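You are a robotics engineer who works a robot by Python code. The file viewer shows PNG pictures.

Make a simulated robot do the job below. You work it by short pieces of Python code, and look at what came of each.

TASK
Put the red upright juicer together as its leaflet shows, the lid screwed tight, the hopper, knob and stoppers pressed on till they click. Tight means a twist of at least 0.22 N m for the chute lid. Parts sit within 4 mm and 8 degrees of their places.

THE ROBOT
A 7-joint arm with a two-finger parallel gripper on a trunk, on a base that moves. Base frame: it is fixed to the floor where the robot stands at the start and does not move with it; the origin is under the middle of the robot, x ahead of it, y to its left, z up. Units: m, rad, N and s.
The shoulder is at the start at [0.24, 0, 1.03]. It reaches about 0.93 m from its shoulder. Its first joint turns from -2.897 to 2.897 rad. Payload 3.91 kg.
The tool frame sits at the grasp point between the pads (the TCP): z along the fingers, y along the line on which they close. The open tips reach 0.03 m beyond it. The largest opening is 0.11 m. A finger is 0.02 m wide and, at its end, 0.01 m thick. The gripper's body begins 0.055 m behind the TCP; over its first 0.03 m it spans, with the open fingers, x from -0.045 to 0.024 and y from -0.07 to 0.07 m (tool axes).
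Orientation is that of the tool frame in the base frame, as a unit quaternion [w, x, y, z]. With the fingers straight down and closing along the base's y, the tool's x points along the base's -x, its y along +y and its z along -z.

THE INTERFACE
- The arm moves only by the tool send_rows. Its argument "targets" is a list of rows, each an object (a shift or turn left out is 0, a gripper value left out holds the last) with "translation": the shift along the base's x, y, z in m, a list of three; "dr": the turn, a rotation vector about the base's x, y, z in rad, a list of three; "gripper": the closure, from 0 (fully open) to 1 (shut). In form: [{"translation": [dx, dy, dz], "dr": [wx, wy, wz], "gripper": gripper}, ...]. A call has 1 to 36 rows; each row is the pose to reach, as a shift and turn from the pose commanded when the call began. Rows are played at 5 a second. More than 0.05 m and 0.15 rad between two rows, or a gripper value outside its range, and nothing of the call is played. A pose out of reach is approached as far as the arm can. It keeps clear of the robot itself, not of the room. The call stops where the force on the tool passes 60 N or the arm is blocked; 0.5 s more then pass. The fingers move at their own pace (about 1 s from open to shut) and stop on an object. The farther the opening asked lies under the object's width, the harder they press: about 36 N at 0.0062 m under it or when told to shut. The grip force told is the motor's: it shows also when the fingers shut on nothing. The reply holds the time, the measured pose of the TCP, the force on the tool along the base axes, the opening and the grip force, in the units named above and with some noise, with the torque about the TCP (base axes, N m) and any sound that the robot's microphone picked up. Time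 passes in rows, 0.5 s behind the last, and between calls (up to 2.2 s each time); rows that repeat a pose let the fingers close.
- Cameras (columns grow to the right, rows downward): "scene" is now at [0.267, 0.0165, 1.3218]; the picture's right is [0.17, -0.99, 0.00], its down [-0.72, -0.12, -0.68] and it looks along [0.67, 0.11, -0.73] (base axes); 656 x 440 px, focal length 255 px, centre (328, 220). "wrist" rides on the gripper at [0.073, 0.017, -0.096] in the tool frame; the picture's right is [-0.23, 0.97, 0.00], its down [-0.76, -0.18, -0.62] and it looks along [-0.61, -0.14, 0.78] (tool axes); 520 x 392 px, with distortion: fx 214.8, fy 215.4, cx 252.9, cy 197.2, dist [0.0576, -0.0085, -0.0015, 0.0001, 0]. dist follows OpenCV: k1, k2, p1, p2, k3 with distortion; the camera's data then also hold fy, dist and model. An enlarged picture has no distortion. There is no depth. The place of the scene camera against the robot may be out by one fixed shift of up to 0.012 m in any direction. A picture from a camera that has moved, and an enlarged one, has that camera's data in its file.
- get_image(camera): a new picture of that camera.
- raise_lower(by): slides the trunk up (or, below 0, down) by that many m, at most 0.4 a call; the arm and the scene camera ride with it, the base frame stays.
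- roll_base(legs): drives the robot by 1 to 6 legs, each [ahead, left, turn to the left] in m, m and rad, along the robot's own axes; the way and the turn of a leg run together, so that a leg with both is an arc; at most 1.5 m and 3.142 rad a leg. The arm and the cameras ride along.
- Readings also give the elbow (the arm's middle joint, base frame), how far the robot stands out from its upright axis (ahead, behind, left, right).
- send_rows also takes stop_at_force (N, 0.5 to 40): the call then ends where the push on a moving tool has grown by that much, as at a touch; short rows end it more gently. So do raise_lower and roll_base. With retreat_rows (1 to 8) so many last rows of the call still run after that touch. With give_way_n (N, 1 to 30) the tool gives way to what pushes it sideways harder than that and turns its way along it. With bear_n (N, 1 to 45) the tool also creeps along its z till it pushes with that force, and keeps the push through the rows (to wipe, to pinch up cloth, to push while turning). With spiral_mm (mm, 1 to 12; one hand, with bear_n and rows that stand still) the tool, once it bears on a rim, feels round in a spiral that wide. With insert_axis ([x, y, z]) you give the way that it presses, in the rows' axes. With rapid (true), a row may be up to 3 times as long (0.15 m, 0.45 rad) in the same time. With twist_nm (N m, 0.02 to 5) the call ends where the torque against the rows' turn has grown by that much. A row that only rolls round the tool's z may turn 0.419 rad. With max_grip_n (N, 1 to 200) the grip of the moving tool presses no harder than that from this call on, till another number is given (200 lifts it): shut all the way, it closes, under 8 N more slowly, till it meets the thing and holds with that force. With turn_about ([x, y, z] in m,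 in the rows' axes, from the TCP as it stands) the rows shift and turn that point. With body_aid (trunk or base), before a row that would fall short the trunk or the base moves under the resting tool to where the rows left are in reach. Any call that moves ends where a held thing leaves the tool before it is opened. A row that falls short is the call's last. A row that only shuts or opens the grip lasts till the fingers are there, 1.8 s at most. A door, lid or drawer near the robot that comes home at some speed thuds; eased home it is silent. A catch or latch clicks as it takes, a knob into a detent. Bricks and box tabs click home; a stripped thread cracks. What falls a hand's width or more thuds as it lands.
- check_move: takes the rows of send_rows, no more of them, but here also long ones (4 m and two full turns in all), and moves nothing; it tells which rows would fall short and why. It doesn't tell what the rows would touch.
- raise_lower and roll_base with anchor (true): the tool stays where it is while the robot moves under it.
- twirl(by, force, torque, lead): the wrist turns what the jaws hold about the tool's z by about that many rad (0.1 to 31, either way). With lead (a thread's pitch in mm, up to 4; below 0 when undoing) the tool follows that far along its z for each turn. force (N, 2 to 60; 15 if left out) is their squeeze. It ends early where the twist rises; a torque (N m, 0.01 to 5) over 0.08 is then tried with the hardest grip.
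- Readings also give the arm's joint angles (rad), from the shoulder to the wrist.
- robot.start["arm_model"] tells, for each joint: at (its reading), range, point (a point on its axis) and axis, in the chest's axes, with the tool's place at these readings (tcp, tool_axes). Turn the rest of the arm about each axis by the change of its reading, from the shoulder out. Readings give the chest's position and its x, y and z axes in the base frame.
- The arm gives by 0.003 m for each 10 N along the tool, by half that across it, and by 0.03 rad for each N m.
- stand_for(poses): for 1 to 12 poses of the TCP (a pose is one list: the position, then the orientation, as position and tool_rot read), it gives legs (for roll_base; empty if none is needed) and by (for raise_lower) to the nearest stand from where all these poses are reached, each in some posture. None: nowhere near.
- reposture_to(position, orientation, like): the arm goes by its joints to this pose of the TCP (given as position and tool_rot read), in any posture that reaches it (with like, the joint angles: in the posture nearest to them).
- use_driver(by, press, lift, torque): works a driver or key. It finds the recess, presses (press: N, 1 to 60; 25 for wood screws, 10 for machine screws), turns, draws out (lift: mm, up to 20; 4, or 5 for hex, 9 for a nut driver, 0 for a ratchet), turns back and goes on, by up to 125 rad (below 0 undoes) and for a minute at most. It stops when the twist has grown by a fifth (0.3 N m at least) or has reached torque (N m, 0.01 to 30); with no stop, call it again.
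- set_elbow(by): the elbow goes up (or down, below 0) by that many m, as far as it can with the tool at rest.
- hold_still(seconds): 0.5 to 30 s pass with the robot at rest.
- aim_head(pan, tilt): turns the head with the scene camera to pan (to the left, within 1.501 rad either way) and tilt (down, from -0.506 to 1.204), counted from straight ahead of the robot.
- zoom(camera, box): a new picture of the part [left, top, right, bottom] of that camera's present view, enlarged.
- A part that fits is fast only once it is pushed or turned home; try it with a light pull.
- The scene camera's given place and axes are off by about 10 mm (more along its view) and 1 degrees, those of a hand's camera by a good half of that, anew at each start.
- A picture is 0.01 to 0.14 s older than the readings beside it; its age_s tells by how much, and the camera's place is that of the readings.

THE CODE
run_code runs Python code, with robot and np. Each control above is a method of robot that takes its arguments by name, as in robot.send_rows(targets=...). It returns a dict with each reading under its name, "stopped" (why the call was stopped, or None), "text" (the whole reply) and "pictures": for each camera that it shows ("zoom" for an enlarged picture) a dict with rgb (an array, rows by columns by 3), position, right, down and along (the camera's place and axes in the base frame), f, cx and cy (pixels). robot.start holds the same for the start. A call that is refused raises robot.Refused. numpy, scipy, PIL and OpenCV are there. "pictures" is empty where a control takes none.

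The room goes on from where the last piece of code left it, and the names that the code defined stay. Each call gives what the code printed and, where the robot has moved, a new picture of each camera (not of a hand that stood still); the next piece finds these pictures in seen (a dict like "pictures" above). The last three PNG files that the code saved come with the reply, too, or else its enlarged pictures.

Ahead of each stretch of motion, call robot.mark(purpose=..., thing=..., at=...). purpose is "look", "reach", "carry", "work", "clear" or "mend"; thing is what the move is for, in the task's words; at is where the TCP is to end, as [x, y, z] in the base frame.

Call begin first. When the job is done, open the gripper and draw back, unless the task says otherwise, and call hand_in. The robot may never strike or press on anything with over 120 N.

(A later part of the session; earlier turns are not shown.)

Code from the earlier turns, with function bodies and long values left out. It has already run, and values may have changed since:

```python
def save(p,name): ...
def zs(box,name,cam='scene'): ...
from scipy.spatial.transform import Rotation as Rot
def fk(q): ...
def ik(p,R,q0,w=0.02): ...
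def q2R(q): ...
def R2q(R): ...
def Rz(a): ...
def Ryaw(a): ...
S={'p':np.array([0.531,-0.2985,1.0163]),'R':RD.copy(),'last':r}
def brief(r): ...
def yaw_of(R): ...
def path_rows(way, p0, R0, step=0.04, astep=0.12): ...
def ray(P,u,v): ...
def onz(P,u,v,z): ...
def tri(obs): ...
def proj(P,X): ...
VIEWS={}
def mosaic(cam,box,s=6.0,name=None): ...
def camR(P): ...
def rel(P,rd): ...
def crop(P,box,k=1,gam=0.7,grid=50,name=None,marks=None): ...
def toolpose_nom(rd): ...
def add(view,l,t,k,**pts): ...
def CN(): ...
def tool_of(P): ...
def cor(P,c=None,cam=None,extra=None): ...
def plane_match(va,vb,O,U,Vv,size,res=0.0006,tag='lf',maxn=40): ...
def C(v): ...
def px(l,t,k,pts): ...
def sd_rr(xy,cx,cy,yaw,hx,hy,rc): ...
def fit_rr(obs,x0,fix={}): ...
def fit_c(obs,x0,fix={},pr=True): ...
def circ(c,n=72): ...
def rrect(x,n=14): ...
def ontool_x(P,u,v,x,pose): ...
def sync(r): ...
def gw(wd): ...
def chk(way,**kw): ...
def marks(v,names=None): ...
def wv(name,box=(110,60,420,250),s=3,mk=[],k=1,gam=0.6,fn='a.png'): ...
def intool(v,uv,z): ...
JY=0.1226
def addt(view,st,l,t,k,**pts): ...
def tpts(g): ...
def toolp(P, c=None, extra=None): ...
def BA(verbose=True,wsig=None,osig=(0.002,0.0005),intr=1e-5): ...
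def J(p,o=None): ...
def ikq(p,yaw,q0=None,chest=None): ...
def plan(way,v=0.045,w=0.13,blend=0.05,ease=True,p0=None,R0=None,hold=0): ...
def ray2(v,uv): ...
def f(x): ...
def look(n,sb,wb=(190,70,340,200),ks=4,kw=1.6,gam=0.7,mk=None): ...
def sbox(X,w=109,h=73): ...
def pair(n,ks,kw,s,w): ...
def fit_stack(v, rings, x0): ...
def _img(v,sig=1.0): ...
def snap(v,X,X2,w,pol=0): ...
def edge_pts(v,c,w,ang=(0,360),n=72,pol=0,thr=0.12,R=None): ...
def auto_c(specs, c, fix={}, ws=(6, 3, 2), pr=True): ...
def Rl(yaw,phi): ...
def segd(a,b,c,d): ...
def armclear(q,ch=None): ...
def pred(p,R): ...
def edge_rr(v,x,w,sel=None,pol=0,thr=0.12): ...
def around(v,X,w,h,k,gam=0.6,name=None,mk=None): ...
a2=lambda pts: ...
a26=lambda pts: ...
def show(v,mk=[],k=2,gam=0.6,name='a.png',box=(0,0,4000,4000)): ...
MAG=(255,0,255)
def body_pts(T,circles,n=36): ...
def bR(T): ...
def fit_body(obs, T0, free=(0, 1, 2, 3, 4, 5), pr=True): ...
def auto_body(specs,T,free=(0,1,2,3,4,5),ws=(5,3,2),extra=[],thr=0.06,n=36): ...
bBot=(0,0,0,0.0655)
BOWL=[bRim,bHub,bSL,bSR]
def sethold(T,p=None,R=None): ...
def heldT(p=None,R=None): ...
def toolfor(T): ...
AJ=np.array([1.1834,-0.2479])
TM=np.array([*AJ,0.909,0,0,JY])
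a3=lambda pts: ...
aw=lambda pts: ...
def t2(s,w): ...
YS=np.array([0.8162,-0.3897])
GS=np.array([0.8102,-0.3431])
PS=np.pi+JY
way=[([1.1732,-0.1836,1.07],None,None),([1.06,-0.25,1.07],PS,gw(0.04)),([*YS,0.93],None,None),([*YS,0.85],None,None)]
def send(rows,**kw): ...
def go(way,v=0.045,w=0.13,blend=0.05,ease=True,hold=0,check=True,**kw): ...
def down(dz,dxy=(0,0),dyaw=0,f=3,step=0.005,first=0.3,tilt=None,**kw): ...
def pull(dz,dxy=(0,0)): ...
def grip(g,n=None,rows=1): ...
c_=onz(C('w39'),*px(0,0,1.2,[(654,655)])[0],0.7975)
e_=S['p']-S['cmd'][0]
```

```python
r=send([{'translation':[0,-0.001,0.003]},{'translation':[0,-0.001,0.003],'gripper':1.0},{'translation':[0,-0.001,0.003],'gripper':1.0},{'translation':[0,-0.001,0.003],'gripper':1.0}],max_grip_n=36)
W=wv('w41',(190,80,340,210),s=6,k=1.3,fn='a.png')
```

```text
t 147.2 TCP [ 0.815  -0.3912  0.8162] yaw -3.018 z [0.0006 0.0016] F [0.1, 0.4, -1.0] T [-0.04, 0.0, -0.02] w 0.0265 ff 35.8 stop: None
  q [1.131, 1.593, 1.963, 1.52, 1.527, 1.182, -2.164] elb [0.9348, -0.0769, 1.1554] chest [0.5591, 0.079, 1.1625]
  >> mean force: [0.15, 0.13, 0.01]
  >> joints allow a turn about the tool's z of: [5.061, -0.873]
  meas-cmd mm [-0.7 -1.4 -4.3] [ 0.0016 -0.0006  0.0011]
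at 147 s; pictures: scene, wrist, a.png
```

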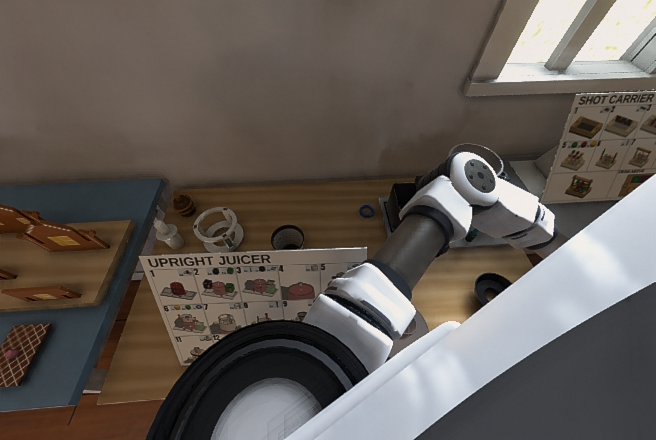

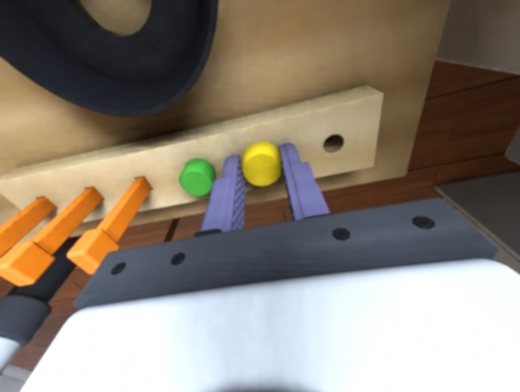

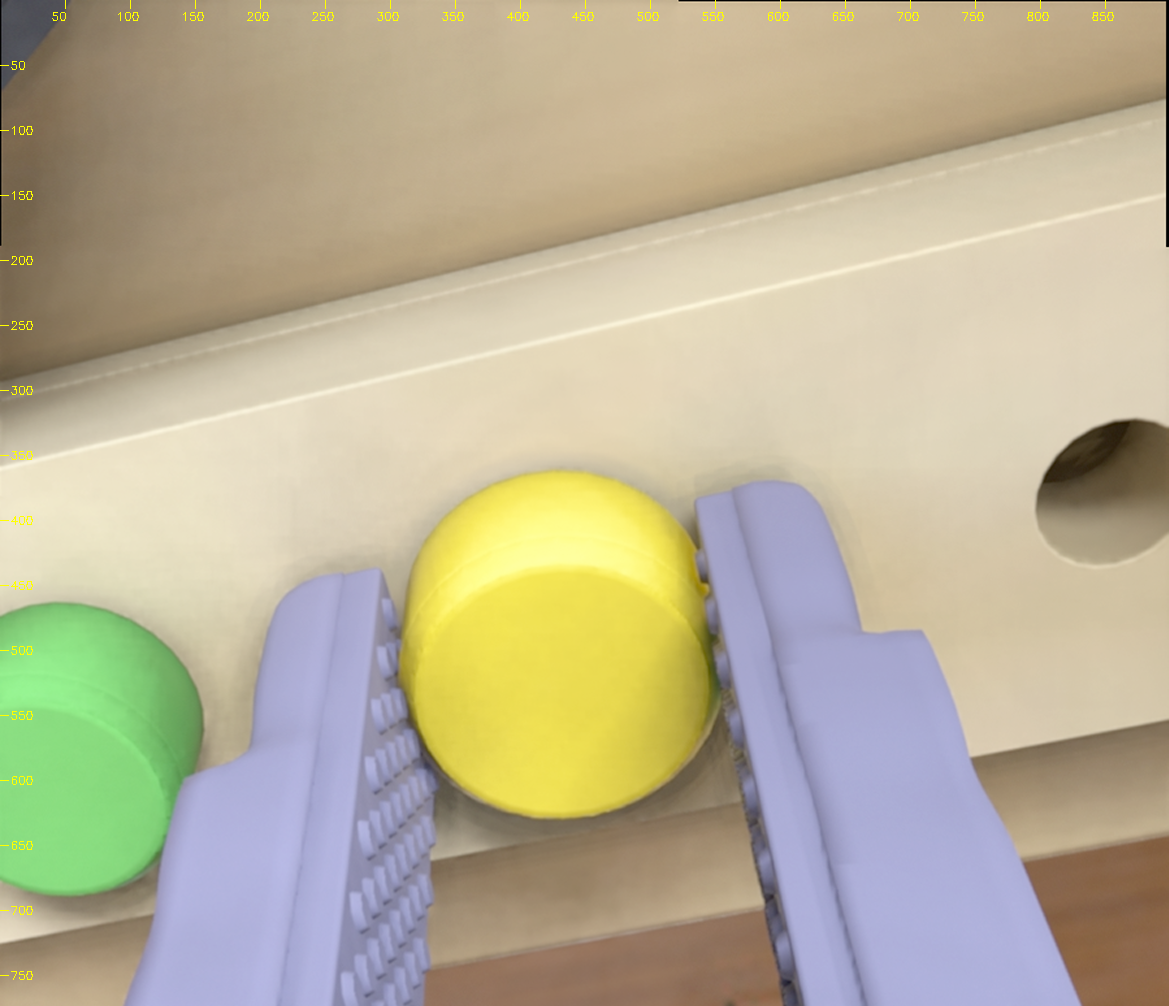

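```python
ex_=np.array([np.cos(JY),np.sin(JY)]);ey_=np.array([-np.sin(JY),np.cos(JY)])
LSK=AJ+0.102*ey_;RSK=AJ-0.102*ey_
ytop=intool('w41',px(0,0,1.3,[(561,690)])[0],0.018);print(ytop)
S['cmd']=(S['cmd'][0]+[0,0,-0.003],S['cmd'][1])
robot.mark(purpose='carry',thing='yellow stopper',at=[*LSK,0.98])
c0=S['cmd'][0]
r=go([(c0+[0,0,0.11],None,None),([1.04,-0.15,1.04],None,None),([LSK[0]-0.003,LSK[1]+0.008,1.035],None,None),([*LSK,1.012],PS,None)],blend=[0.055,0.06,0.015])
mk=[(circ([*LSK,0.9472,0.014],24),MAG),(circ([*LSK,0.9472,0.0107],24),MAG)]
W=wv('w42',(190,60,340,200),s=6,mk=mk,k=1.3,fn='b.png');M=mosaic('scene',sbox([*LSK,0.965]),name='s42');show('s42',mk,2)
```

```text
[ 0.001 -0.     0.018]
t 150.7 TCP [ 1.1711 -0.1454  1.0096] yaw -3.020 z [0.0002 0.0004] F [-0.6, 0.2, 0.4] T [0.01, 0.03, -0.01] w 0.0265 ff 36.2 stop: None
  q [0.403, 1.799, 1.719, 1.375, 1.318, 1.473, -1.274] elb [0.9946, 0.1721, 1.2384] chest [0.5592, 0.0784, 1.164]
  >> joints allow a turn about the tool's z of: [4.189, -1.745]
  meas-cmd mm [ 0.2  1.2 -2.4] [ 0.0004 -0.0002 -0.0006]
at 151 s; pictures: scene, wrist, b.png, a.png
```

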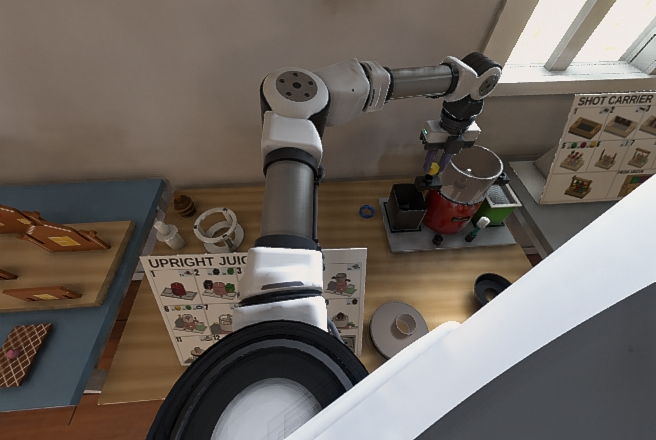

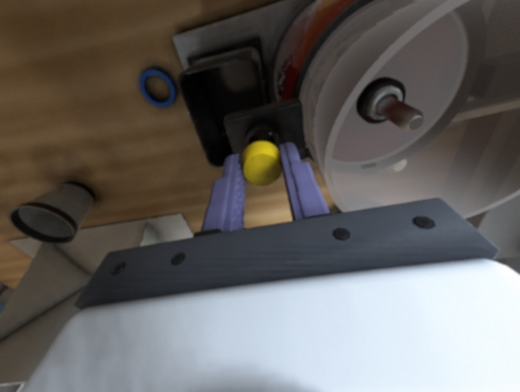

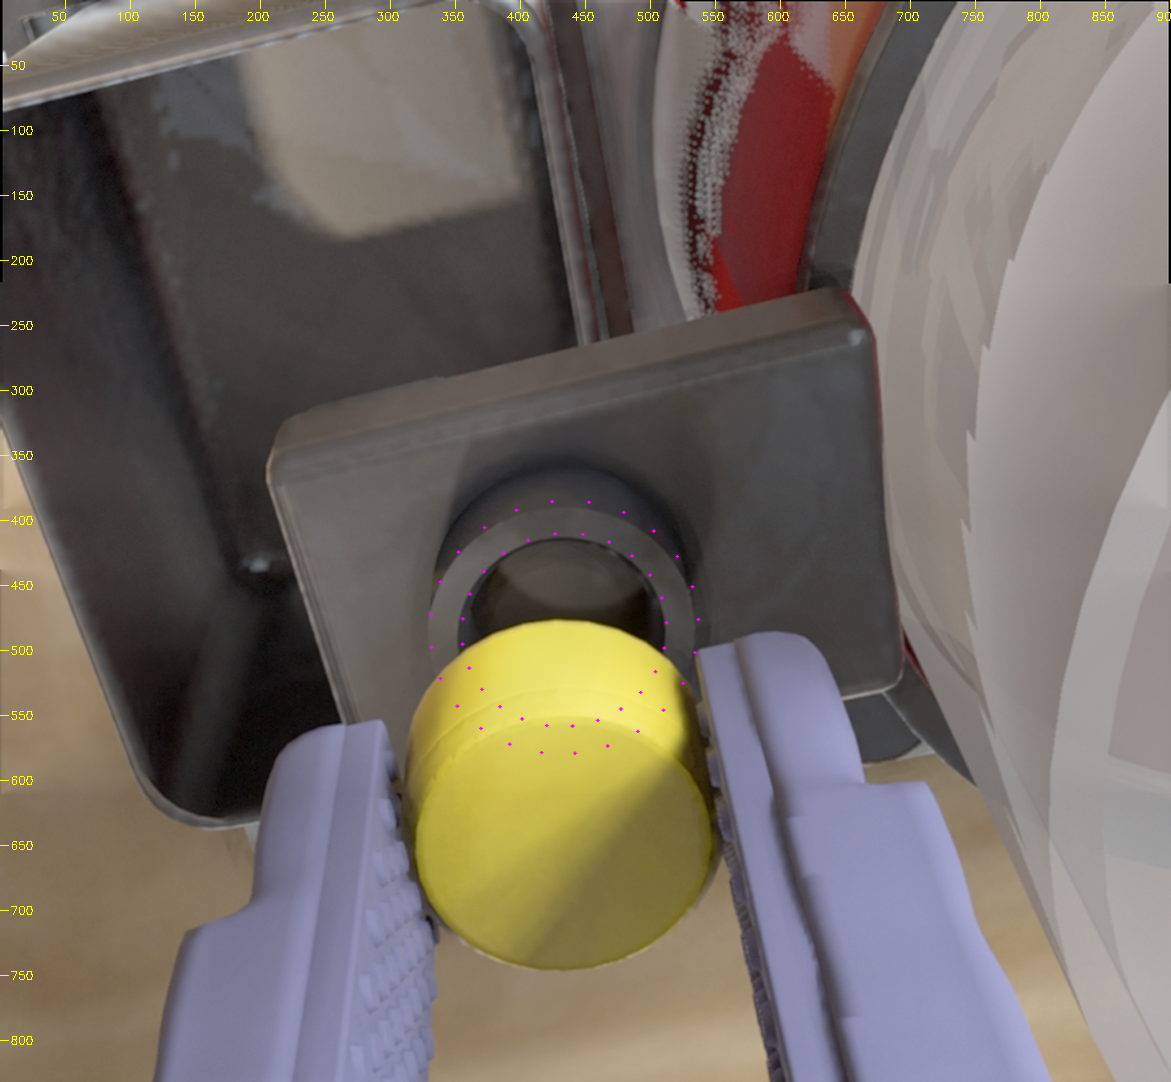

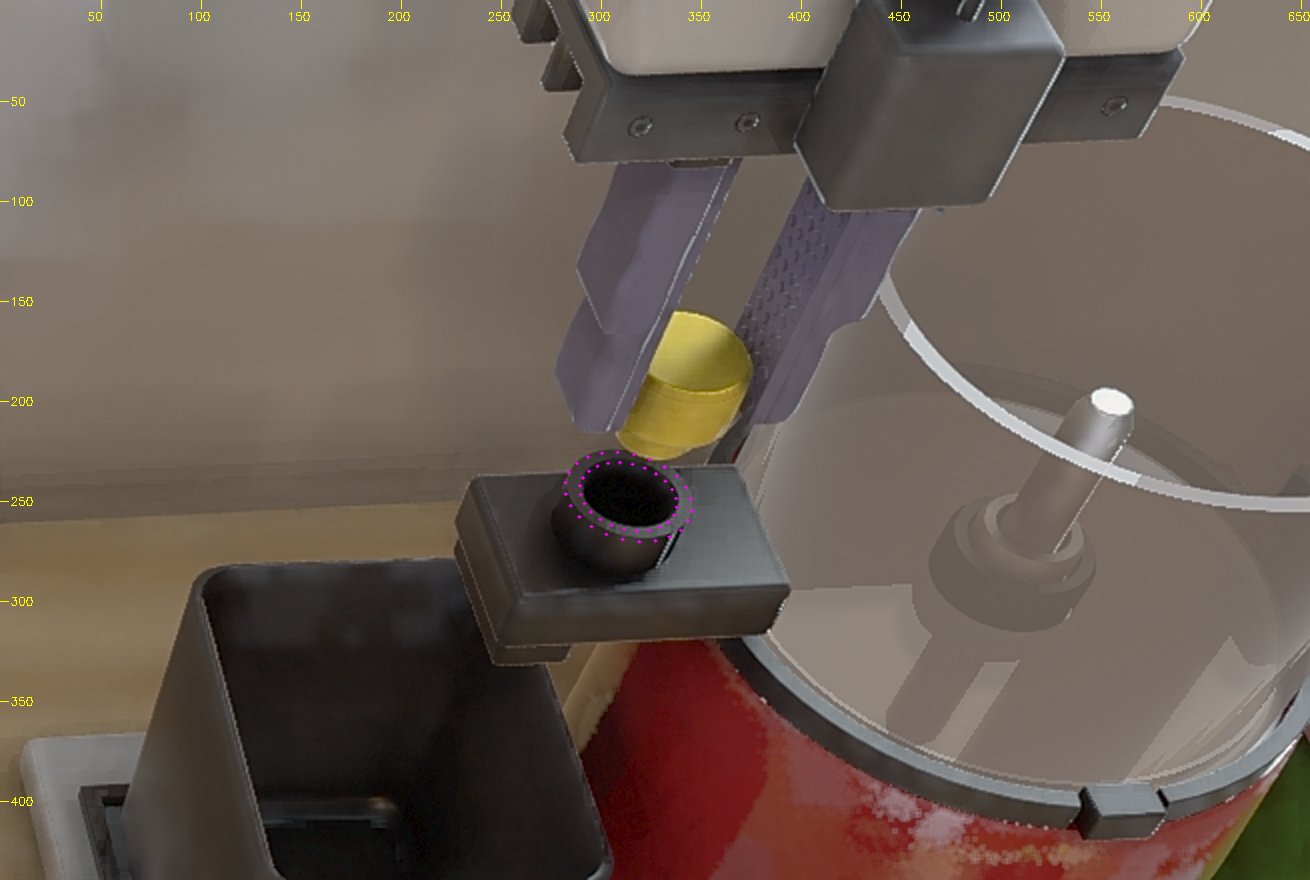

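```python
zs=0.948
sw=auto_c([('w42',(-90,100),1)],[*LSK,zs,0.0107],fix={'z':zs,'r':0.0107})
ss=auto_c([('s42',(0,360),1)],[*LSK,zs,0.0107],fix={'z':zs,'r':0.0107})
top_w=onz(C('w42'),*px(0,0,1.3,[(563,843)])[0],S['p'][2]-0.018);print('top w',top_w)
ts=fit_c([('s42',px(0,0,2,[(683,311),(725,327),(751,365),(735,387),(700,390),(655,378)]))],[*top_w,0.0135],fix={'z':top_w[2]-0.0005})
print('rel w',(top_w[:2]-sw[:2])*1000,'rel s',(ts[:2]-ss[:2])*1000)
pl=fit_c([('s42',px(0,0,2,[(617,432),(635,452),(660,460),(688,452)]))],[*ts[:2],0.965,0.0098],fix={'cx':ts[0],'cy':ts[1]})
crop(VIEWS['s42'],[270,140,400,290],8,0.7,name='a.png',grid=10);
```

```text
{'cx': 1.1709, 'cy': -0.1463, 'z': 0.948, 'r': 0.0107} res rms 0.05 n 69
{'cx': 1.1714, 'cy': -0.1468, 'z': 0.948, 'r': 0.0107} res rms 0.15 n 66
top w [ 1.1721 -0.1453  0.9916]
{'cx': 1.1706, 'cy': -0.1456, 'z': 0.9911, 'r': 0.0125} res [ 0.2 -0.5  0.1  0.3 -0.7  0.1]
rel w [1.219  1.0313] rel s [-0.8024  1.178 ]
{'cx': 1.1706, 'cy': -0.1456, 'z': 0.9675, 'r': 0.0086} res [-0.4 -0.1  0.3  0.2]
at 151 s; pictures: a.png
```

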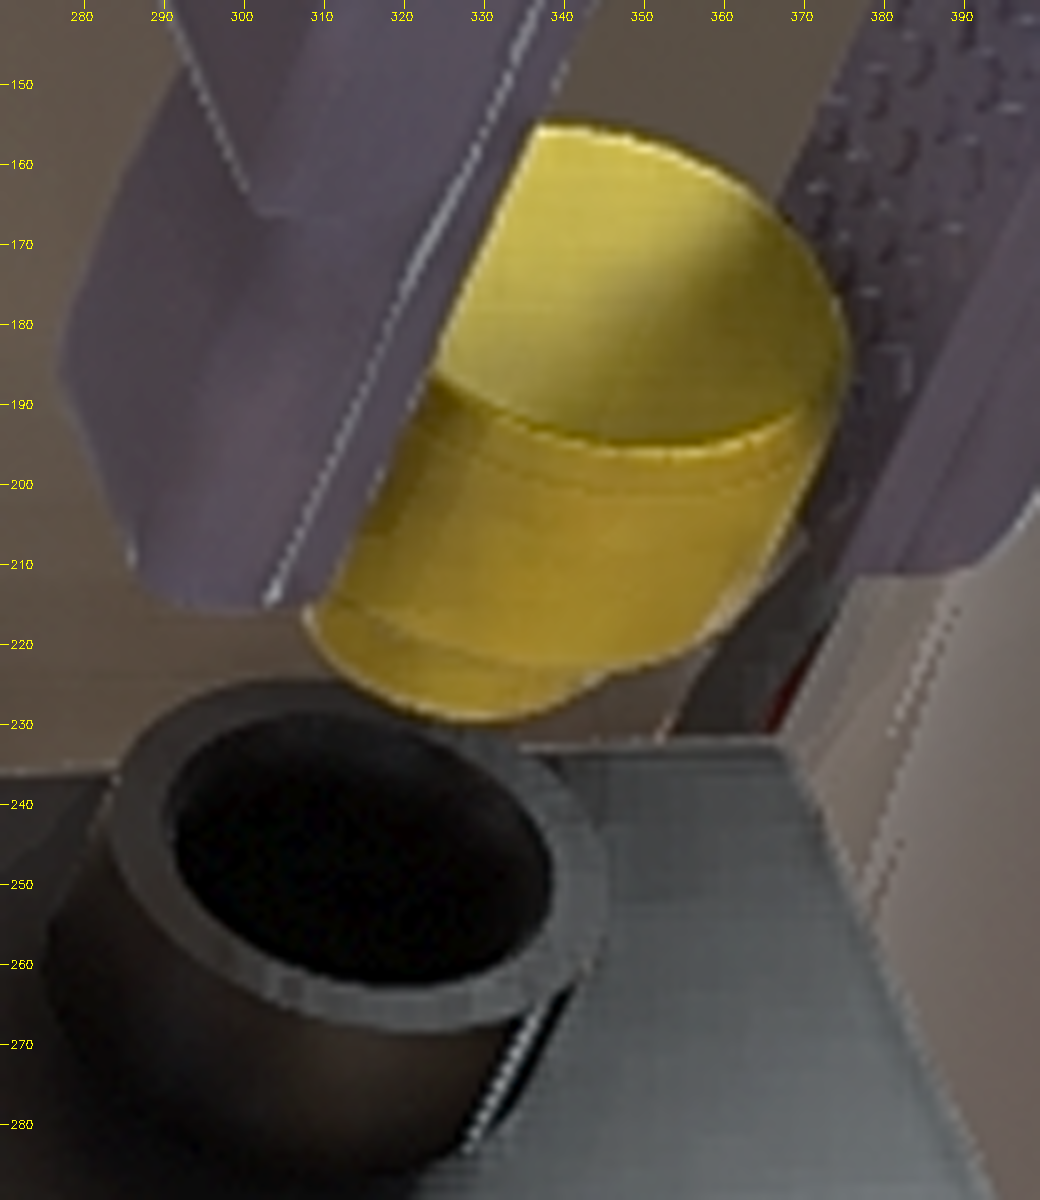

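```python
robot.mark(purpose='work',thing='yellow stopper',at=[*LSK,0.981])
r=down(0.034,(-0.0004,-0.0008),f=6,step=0.004,first=0.25)
W=wv('w43',(190,60,340,200),s=6,k=1.3,fn='b.png');M=mosaic('scene',sbox([*LSK,0.965]),name='s43');show('s43',[],6,box=(230,130,430,330))
```

```text
t 153.2 TCP [ 1.1707 -0.1465  0.9823] yaw -3.018 z [ 0.0013 -0.0009] F [1.5, 1.0, 0.8] T [0.0, -0.02, -0.02] w 0.0265 ff 35.5 stop: stopped in row 9: the force on the tool changed by as much as was asked; the commanded pose now lies on the row's line, as far along as the tool got
  q [0.407, 1.766, 1.749, 1.382, 1.346, 1.436, -1.283] elb [0.9972, 0.167, 1.2268] chest [0.5592, 0.0784, 1.1639]
  >> joints allow a turn about the tool's z of: [4.189, -1.745]
  >> heard: snap
  >> stopped in row 9: the force on the tool changed by as much as was asked; the commanded pose now lies on the row's line, as far along as the tool got
at 153 s; pictures: scene, wrist, b.png, a.png
```

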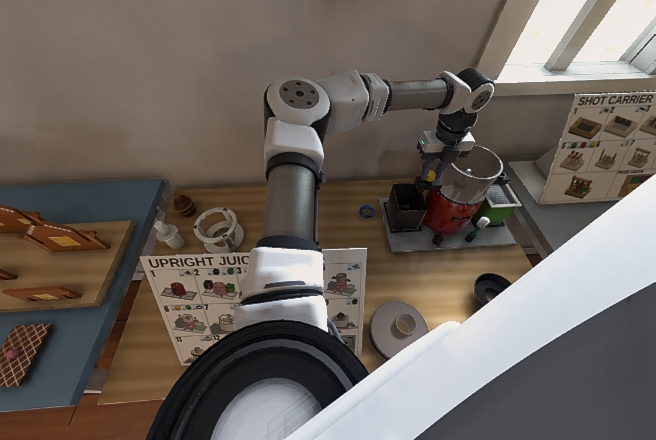

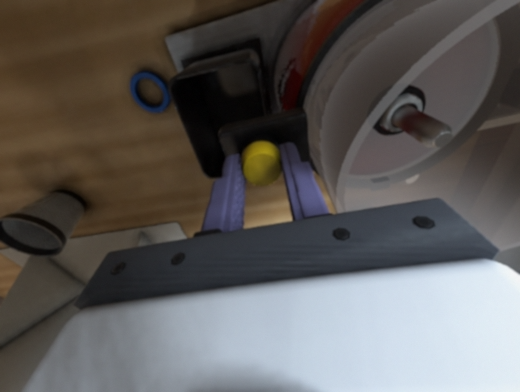

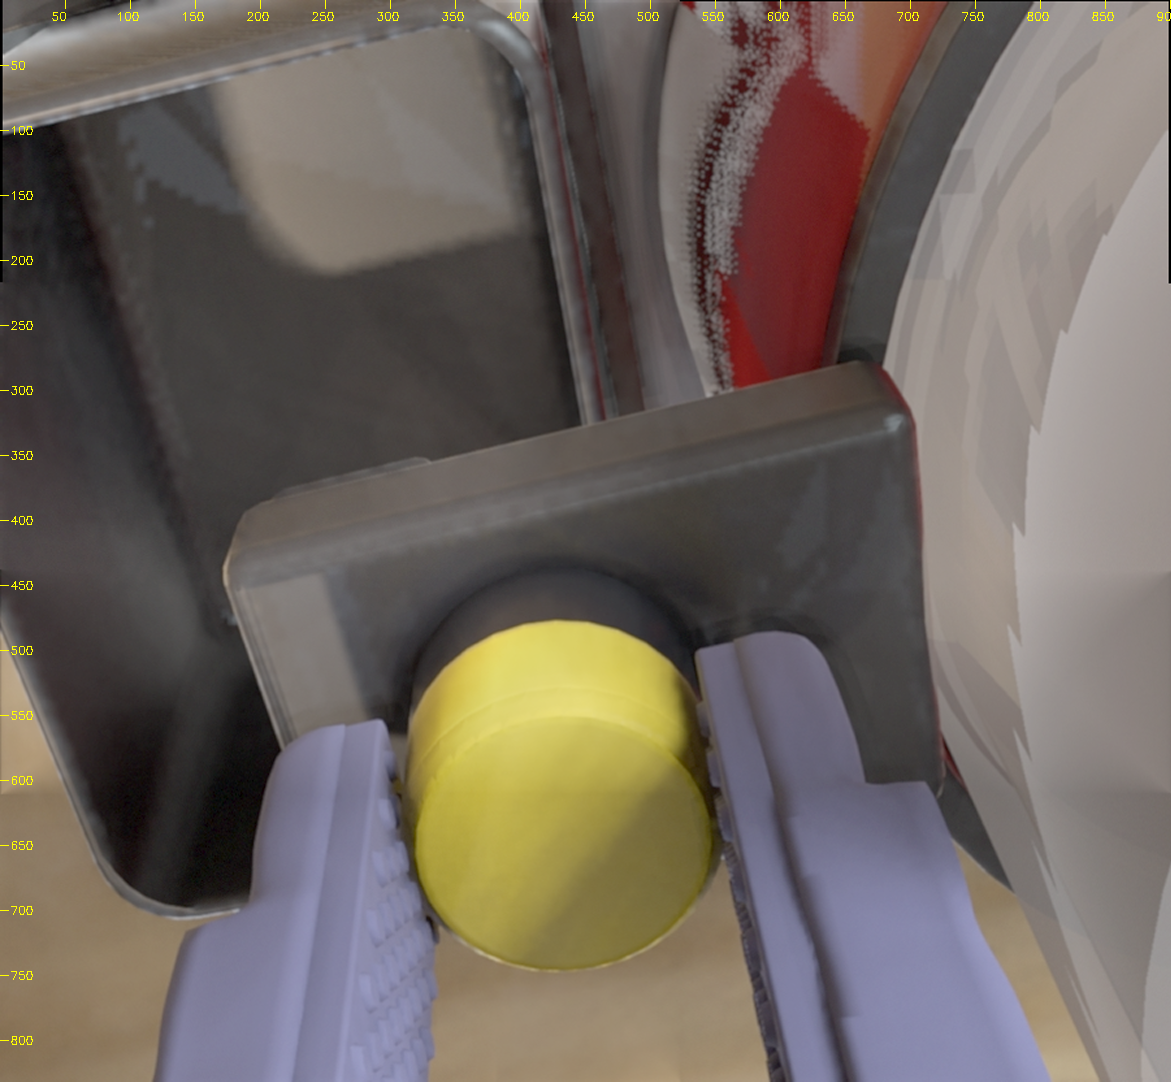

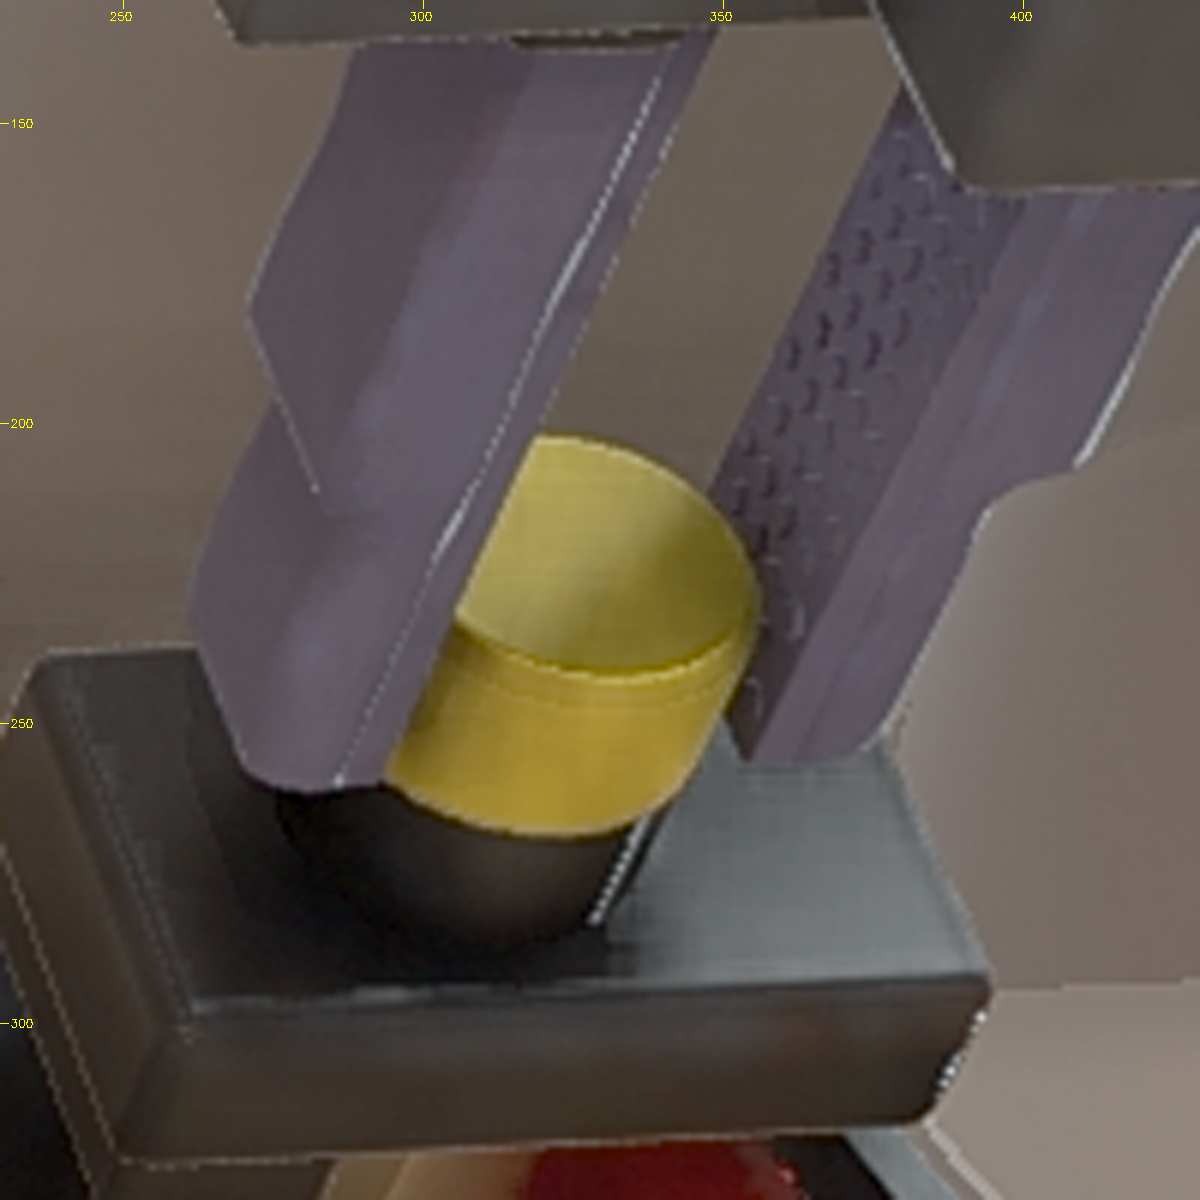

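```python
r=pull(0.0015)
W=wv('w44',(190,60,340,200),s=6,k=1.3,fn='b.png');M=mosaic('scene',sbox([*LSK,0.965]),name='s44');show('s44',[],2)
```

```text
t 154.0 TCP [ 1.1707 -0.1465  0.9827] yaw -3.018 z [ 0.0004 -0.0006] F [0.2, -0.5, -2.1] T [-0.04, -0.01, -0.03] w 0.0265 ff 36.2 stop: None
  q [0.408, 1.766, 1.747, 1.382, 1.344, 1.438, -1.283] elb [0.9974, 0.1681, 1.2264] chest [0.5593, 0.0783, 1.164]
  >> joints allow a turn about the tool's z of: [4.189, -1.745]
  meas-cmd mm [ 0.  -0.1 -1.1] [0.0003 0.0009 0.0001]
at 154 s; pictures: scene, wrist, b.png, a.png
```

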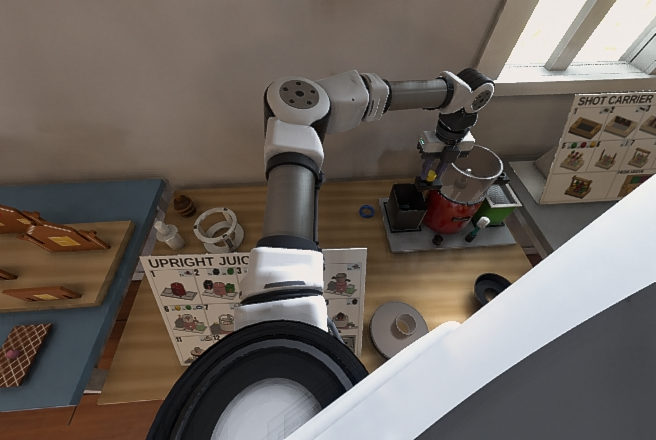

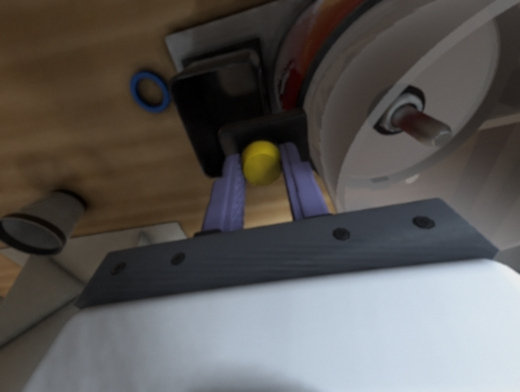

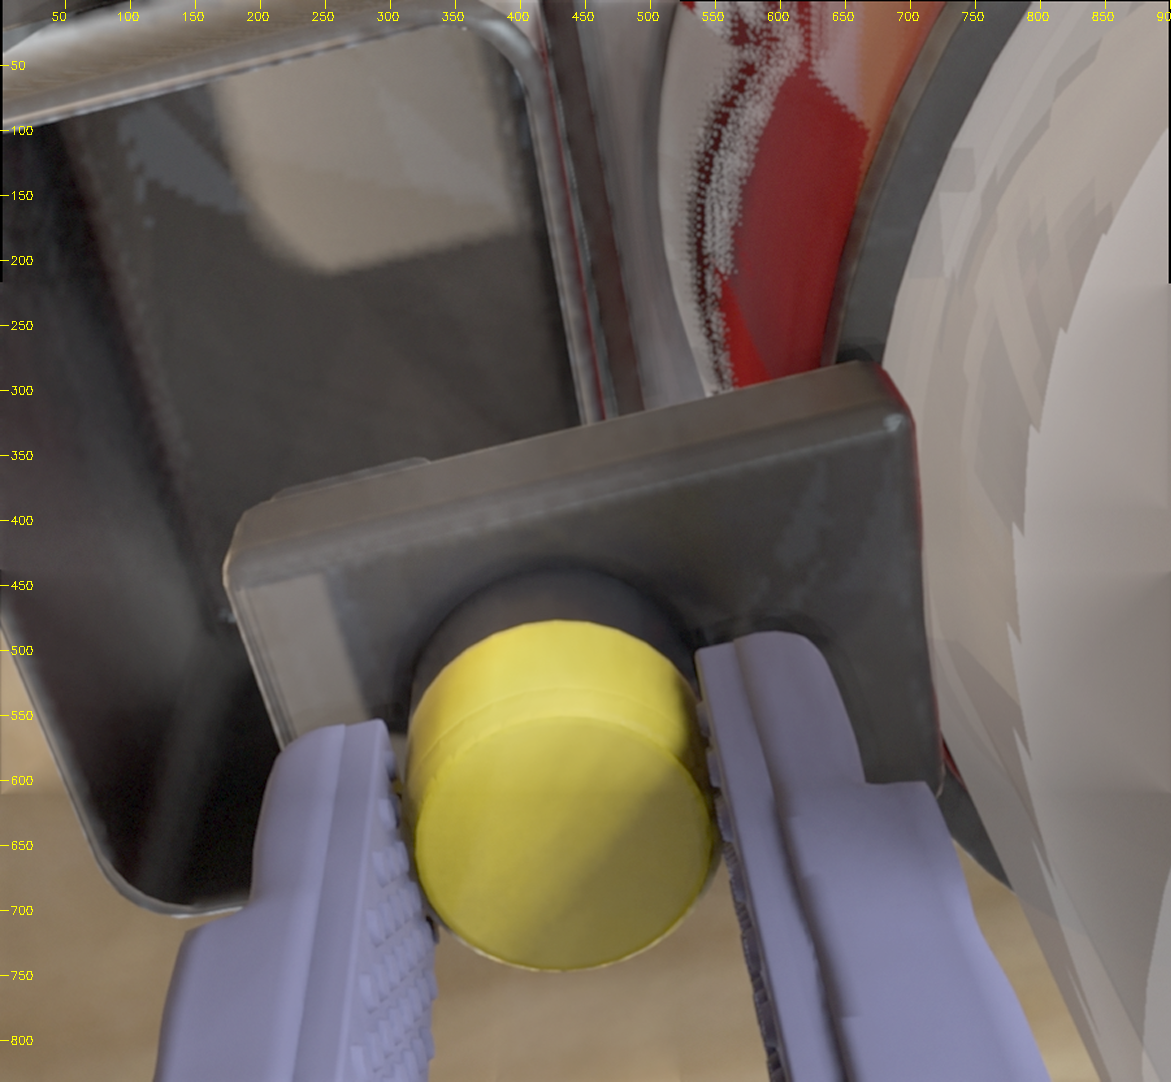

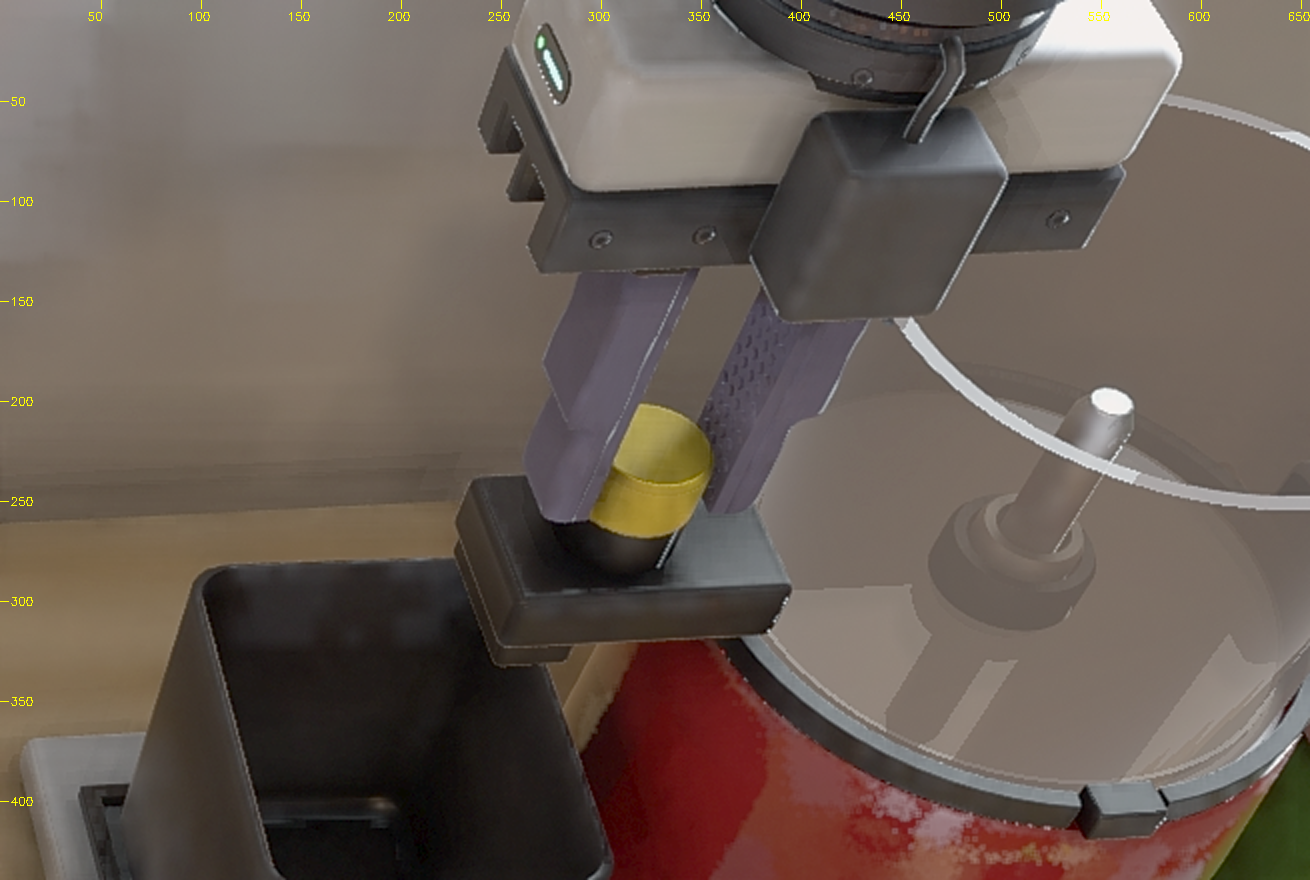

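```python
robot.mark(purpose='clear',thing='yellow stopper',at=[*LSK,1.02])
r=grip(gw(0.036))
robot.mark(purpose='reach',thing='green stopper',at=[*GS,0.816])
c0=S['cmd'][0]
r=go([(c0+[0,0.001,0.05],None,None),([1.04,-0.16,1.03],None,None),([GS[0],GS[1]-0.006,0.95],None,None),([GS[0],GS[1]-0.001,0.85],PS,None)],blend=[0.022,0.06,0.04])
W=wv('w45',(150,60,360,230),s=6,mk=[(circ([*GS,0.7975,0.011],24),MAG)],k=1.2,fn='b.png')
```

```text
t 154.8 TCP [ 1.171  -0.1464  0.9831] yaw -3.019 z [-0.0008  0.0016] F [0.1, -0.9, 0.0] T [0.03, -0.01, 0.0] w 0.0367 ff 0.1 stop: None
  q [0.408, 1.768, 1.747, 1.382, 1.344, 1.438, -1.283] elb [0.9974, 0.1681, 1.2264] chest [0.5593, 0.0783, 1.164]
  >> mean force: [0.02, 0.05, -0.73]
  >> joints allow a turn about the tool's z of: [4.189, -1.745]
t 158.2 TCP [ 0.8111 -0.3434  0.8473] yaw -3.019 z [ 0.001  -0.0004] F [0.7, -0.4, 0.0] T [0.01, 0.04, -0.01] w 0.0367 ff 0.1 stop: None
  q [1.018, 1.677, 1.95, 1.735, 1.524, 1.182, -2.248] elb [0.9573, -0.0404, 1.1902] chest [0.5593, 0.0784, 1.164]
  >> joints allow a turn about the tool's z of: [5.236, -0.698]
  meas-cmd mm [ 0.9  0.7 -2.7] [-0.0004 -0.001  -0.0001]
at 158 s; pictures: scene, wrist, b.png
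```

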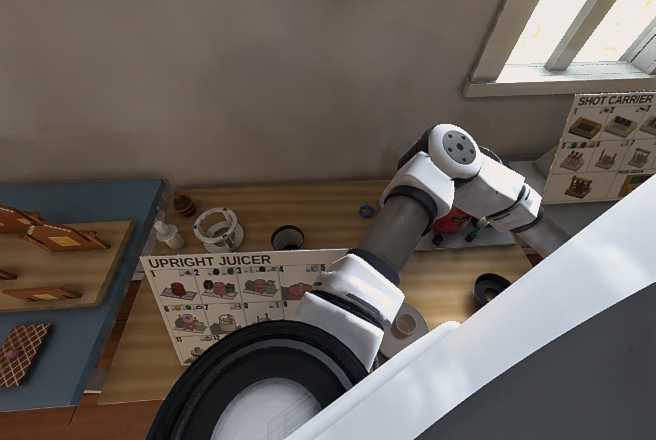

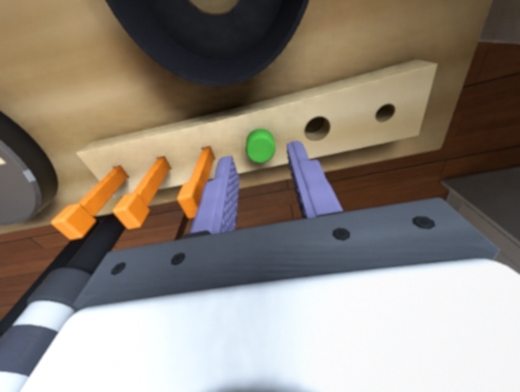

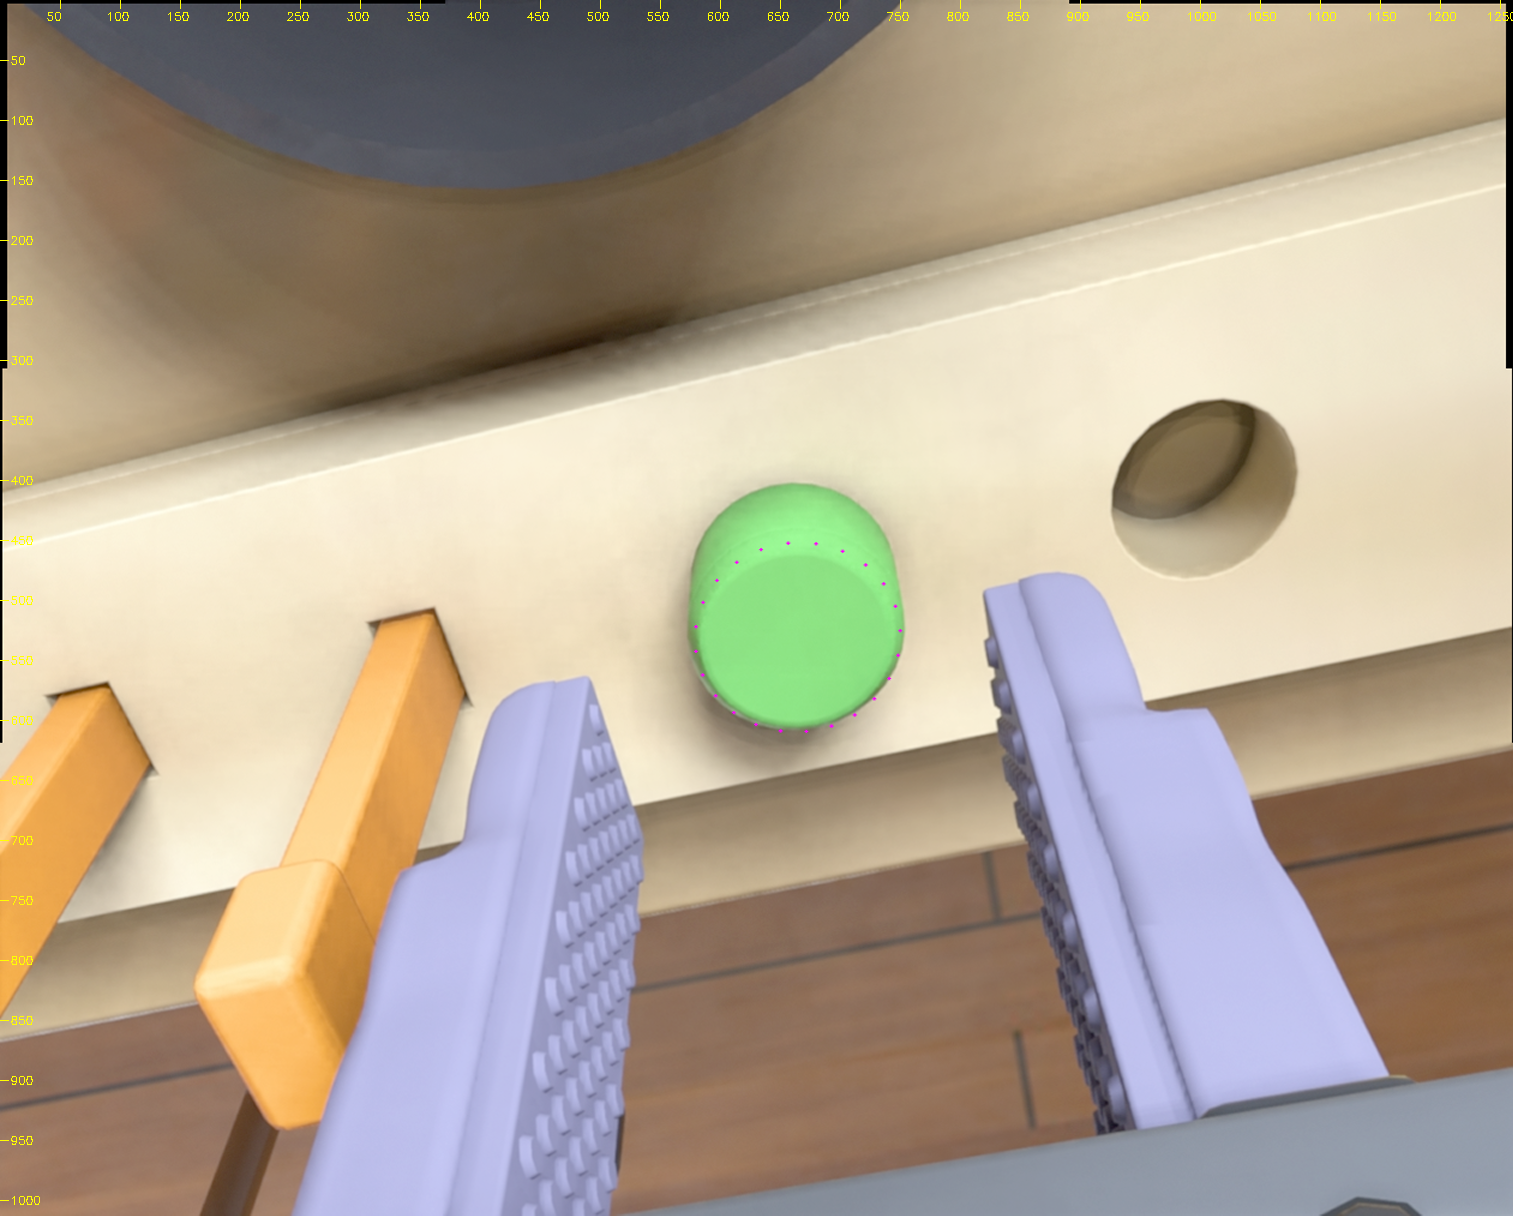

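```python
mosaic('wrist',[40,130,230,250],s=6,name='w45b');mosaic('wrist',[90,0,320,100],s=4,name='w45c');mosaic('wrist',[0,100,90,240],s=4,name='w45d')
def gom(p,yaw=None,g=None,**kw):
    # go so that the measured TCP ends at p (keeps the present offset between measured and commanded)
    e=S['p']-S['cmd'][0] if S.get('cmd') else np.zeros(3)
    return go([(np.array(p)-e,yaw,g)],**kw)
c_=onz(C('w45'),*px(0,0,1.2,[(797,640)])[0],0.7975);print(c_)
r=gom([c_[0],c_[1],0.8168],PS,v=0.015)
r=grip(1.0,36)
W=wv('w46',(190,80,340,210),s=6,k=1.3,fn='a.png')
```

```text
[ 0.8103 -0.3431  0.7975]
t 159.2 TCP [ 0.8096 -0.3427  0.8191] yaw -3.019 z [-0.0009  0.0005] F [0.7, 1.4, 0.9] T [-0.02, 0.0, -0.02] w 0.0367 ff 0.0 stop: None
  q [1.033, 1.632, 1.99, 1.71, 1.566, 1.148, -2.255] elb [0.9559, -0.0456, 1.1708] chest [0.5593, 0.0783, 1.164]
  >> joints allow a turn about the tool's z of: [5.236, -0.698]
  meas-cmd mm [ 0.2  1.1 -0.4] [0.0005 0.0009 0.0004]
t 160.2 TCP [ 0.8095 -0.3428  0.8193] yaw -3.019 z [-0.0007 -0.0001] F [-0.2, -0.9, 0.8] T [-0.05, 0.0, 0.01] w 0.0224 ff 36.2 stop: None
  q [1.033, 1.632, 1.99, 1.71, 1.566, 1.148, -2.255] elb [0.9559, -0.0456, 1.1708] chest [0.5592, 0.0783, 1.164]
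  >> mean force: [-0.16, -0.03, 0.15]
  >> joints allow a turn about the tool's z of: [5.236, -0.698]
at 160 s; pictures: scene, wrist, a.png
```

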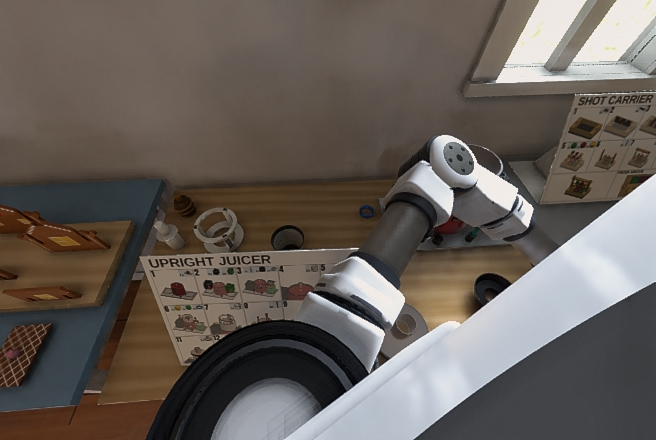

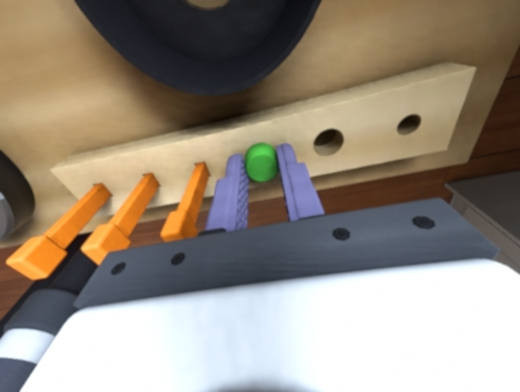

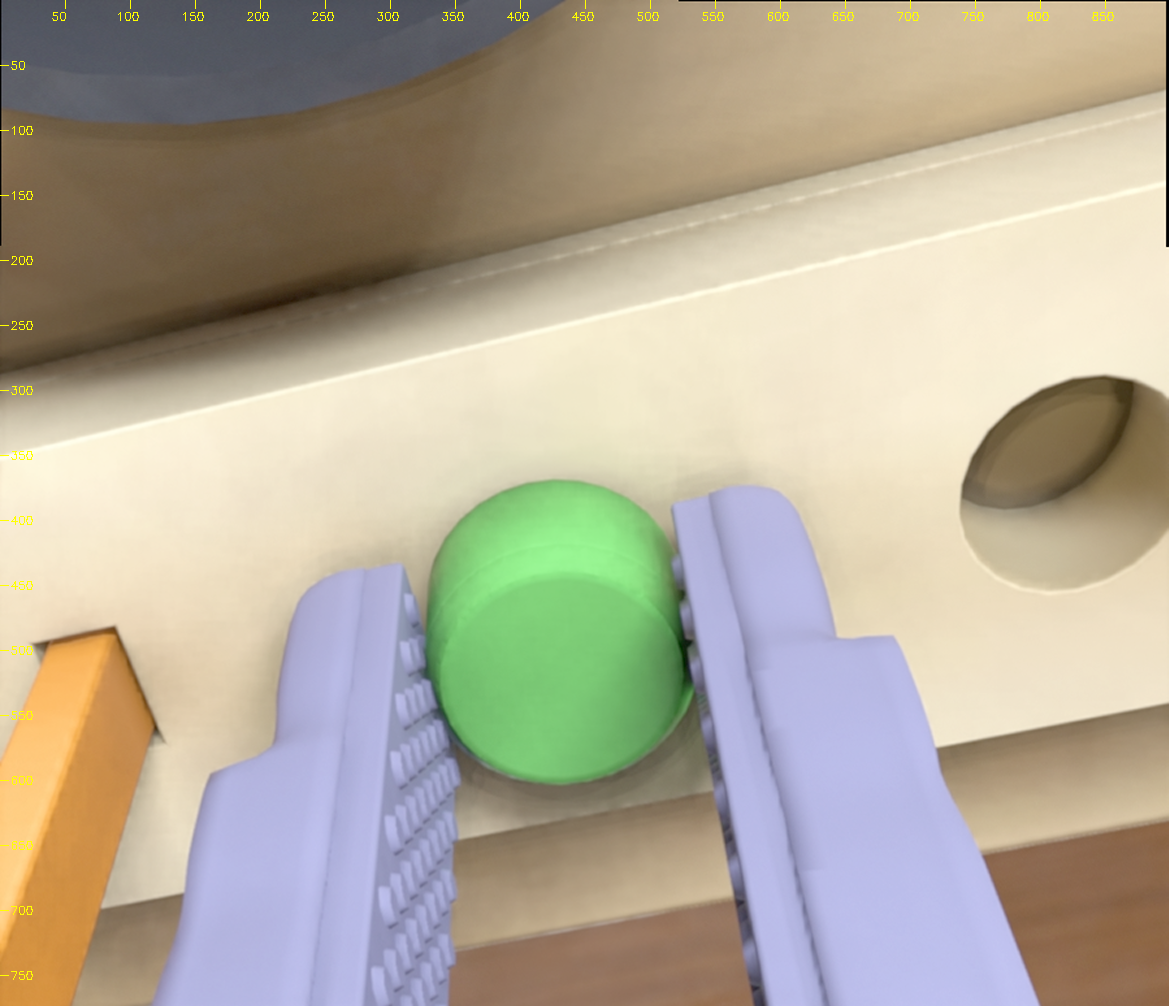

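```python
gtop=intool('w46',px(0,0,1.3,[(561,675)])[0],0.022);print(gtop)
robot.mark(purpose='carry',thing='green stopper',at=[*RSK,0.985])
c0=S['cmd'][0]
r=go([(c0+[0,-0.002,0.12],None,None),([1.06,-0.37,1.04],None,None),([RSK[0]-0.002,RSK[1]-0.008,1.038],None,None),([*RSK,1.011],PS,None)],blend=[0.05,0.06,0.015])
mk=[(circ([*RSK,0.948,0.0119],24),MAG),(circ([*RSK,0.948,0.0088],24),MAG)]
W=wv('w47',(190,60,340,200),s=6,mk=mk,k=1.3,fn='b.png');M=mosaic('scene',sbox([*RSK,0.965]),name='s47');show('s47',mk,6,box=(230,130,430,330))
```

```text
[ 0.     -0.0001  0.022 ]
Traceback (most recent call last):
  File "code117", line 4, in <module>
    r=go([(c0+[0,-0.002,0.12],None,None),([1.06,-0.37,1.04],None,None),([RSK[0]-0.002,RSK[1]-0.008,1.038],None,None),([*RSK,1.011],PS,None)],blend=[0.05,0.06,0.015])
  File "code108", line 15, in go
    if not c.startswith('every row is in reach'): raise RuntimeError('NOT SENT: '+c)
                                                  ^^^^^^^^^^^^^^^^^^^^^^^^^^^^^^^^^^
RuntimeError: NOT SENT: would fall short: row 12, 13, 14 (row 12: the arm is stretched; short by 0.014 m and 0.0 rad; no clear posture reaches the last pose from here; it does with the base 0.0 m ahead and -0.1 to the left; it does with the tool turned by [0.07, -0.524, 0.0] rad about the base axes; with body_aid the robot looks for a place from which the rows are in reach)
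at 160 s; pictures: scene, wrist
```

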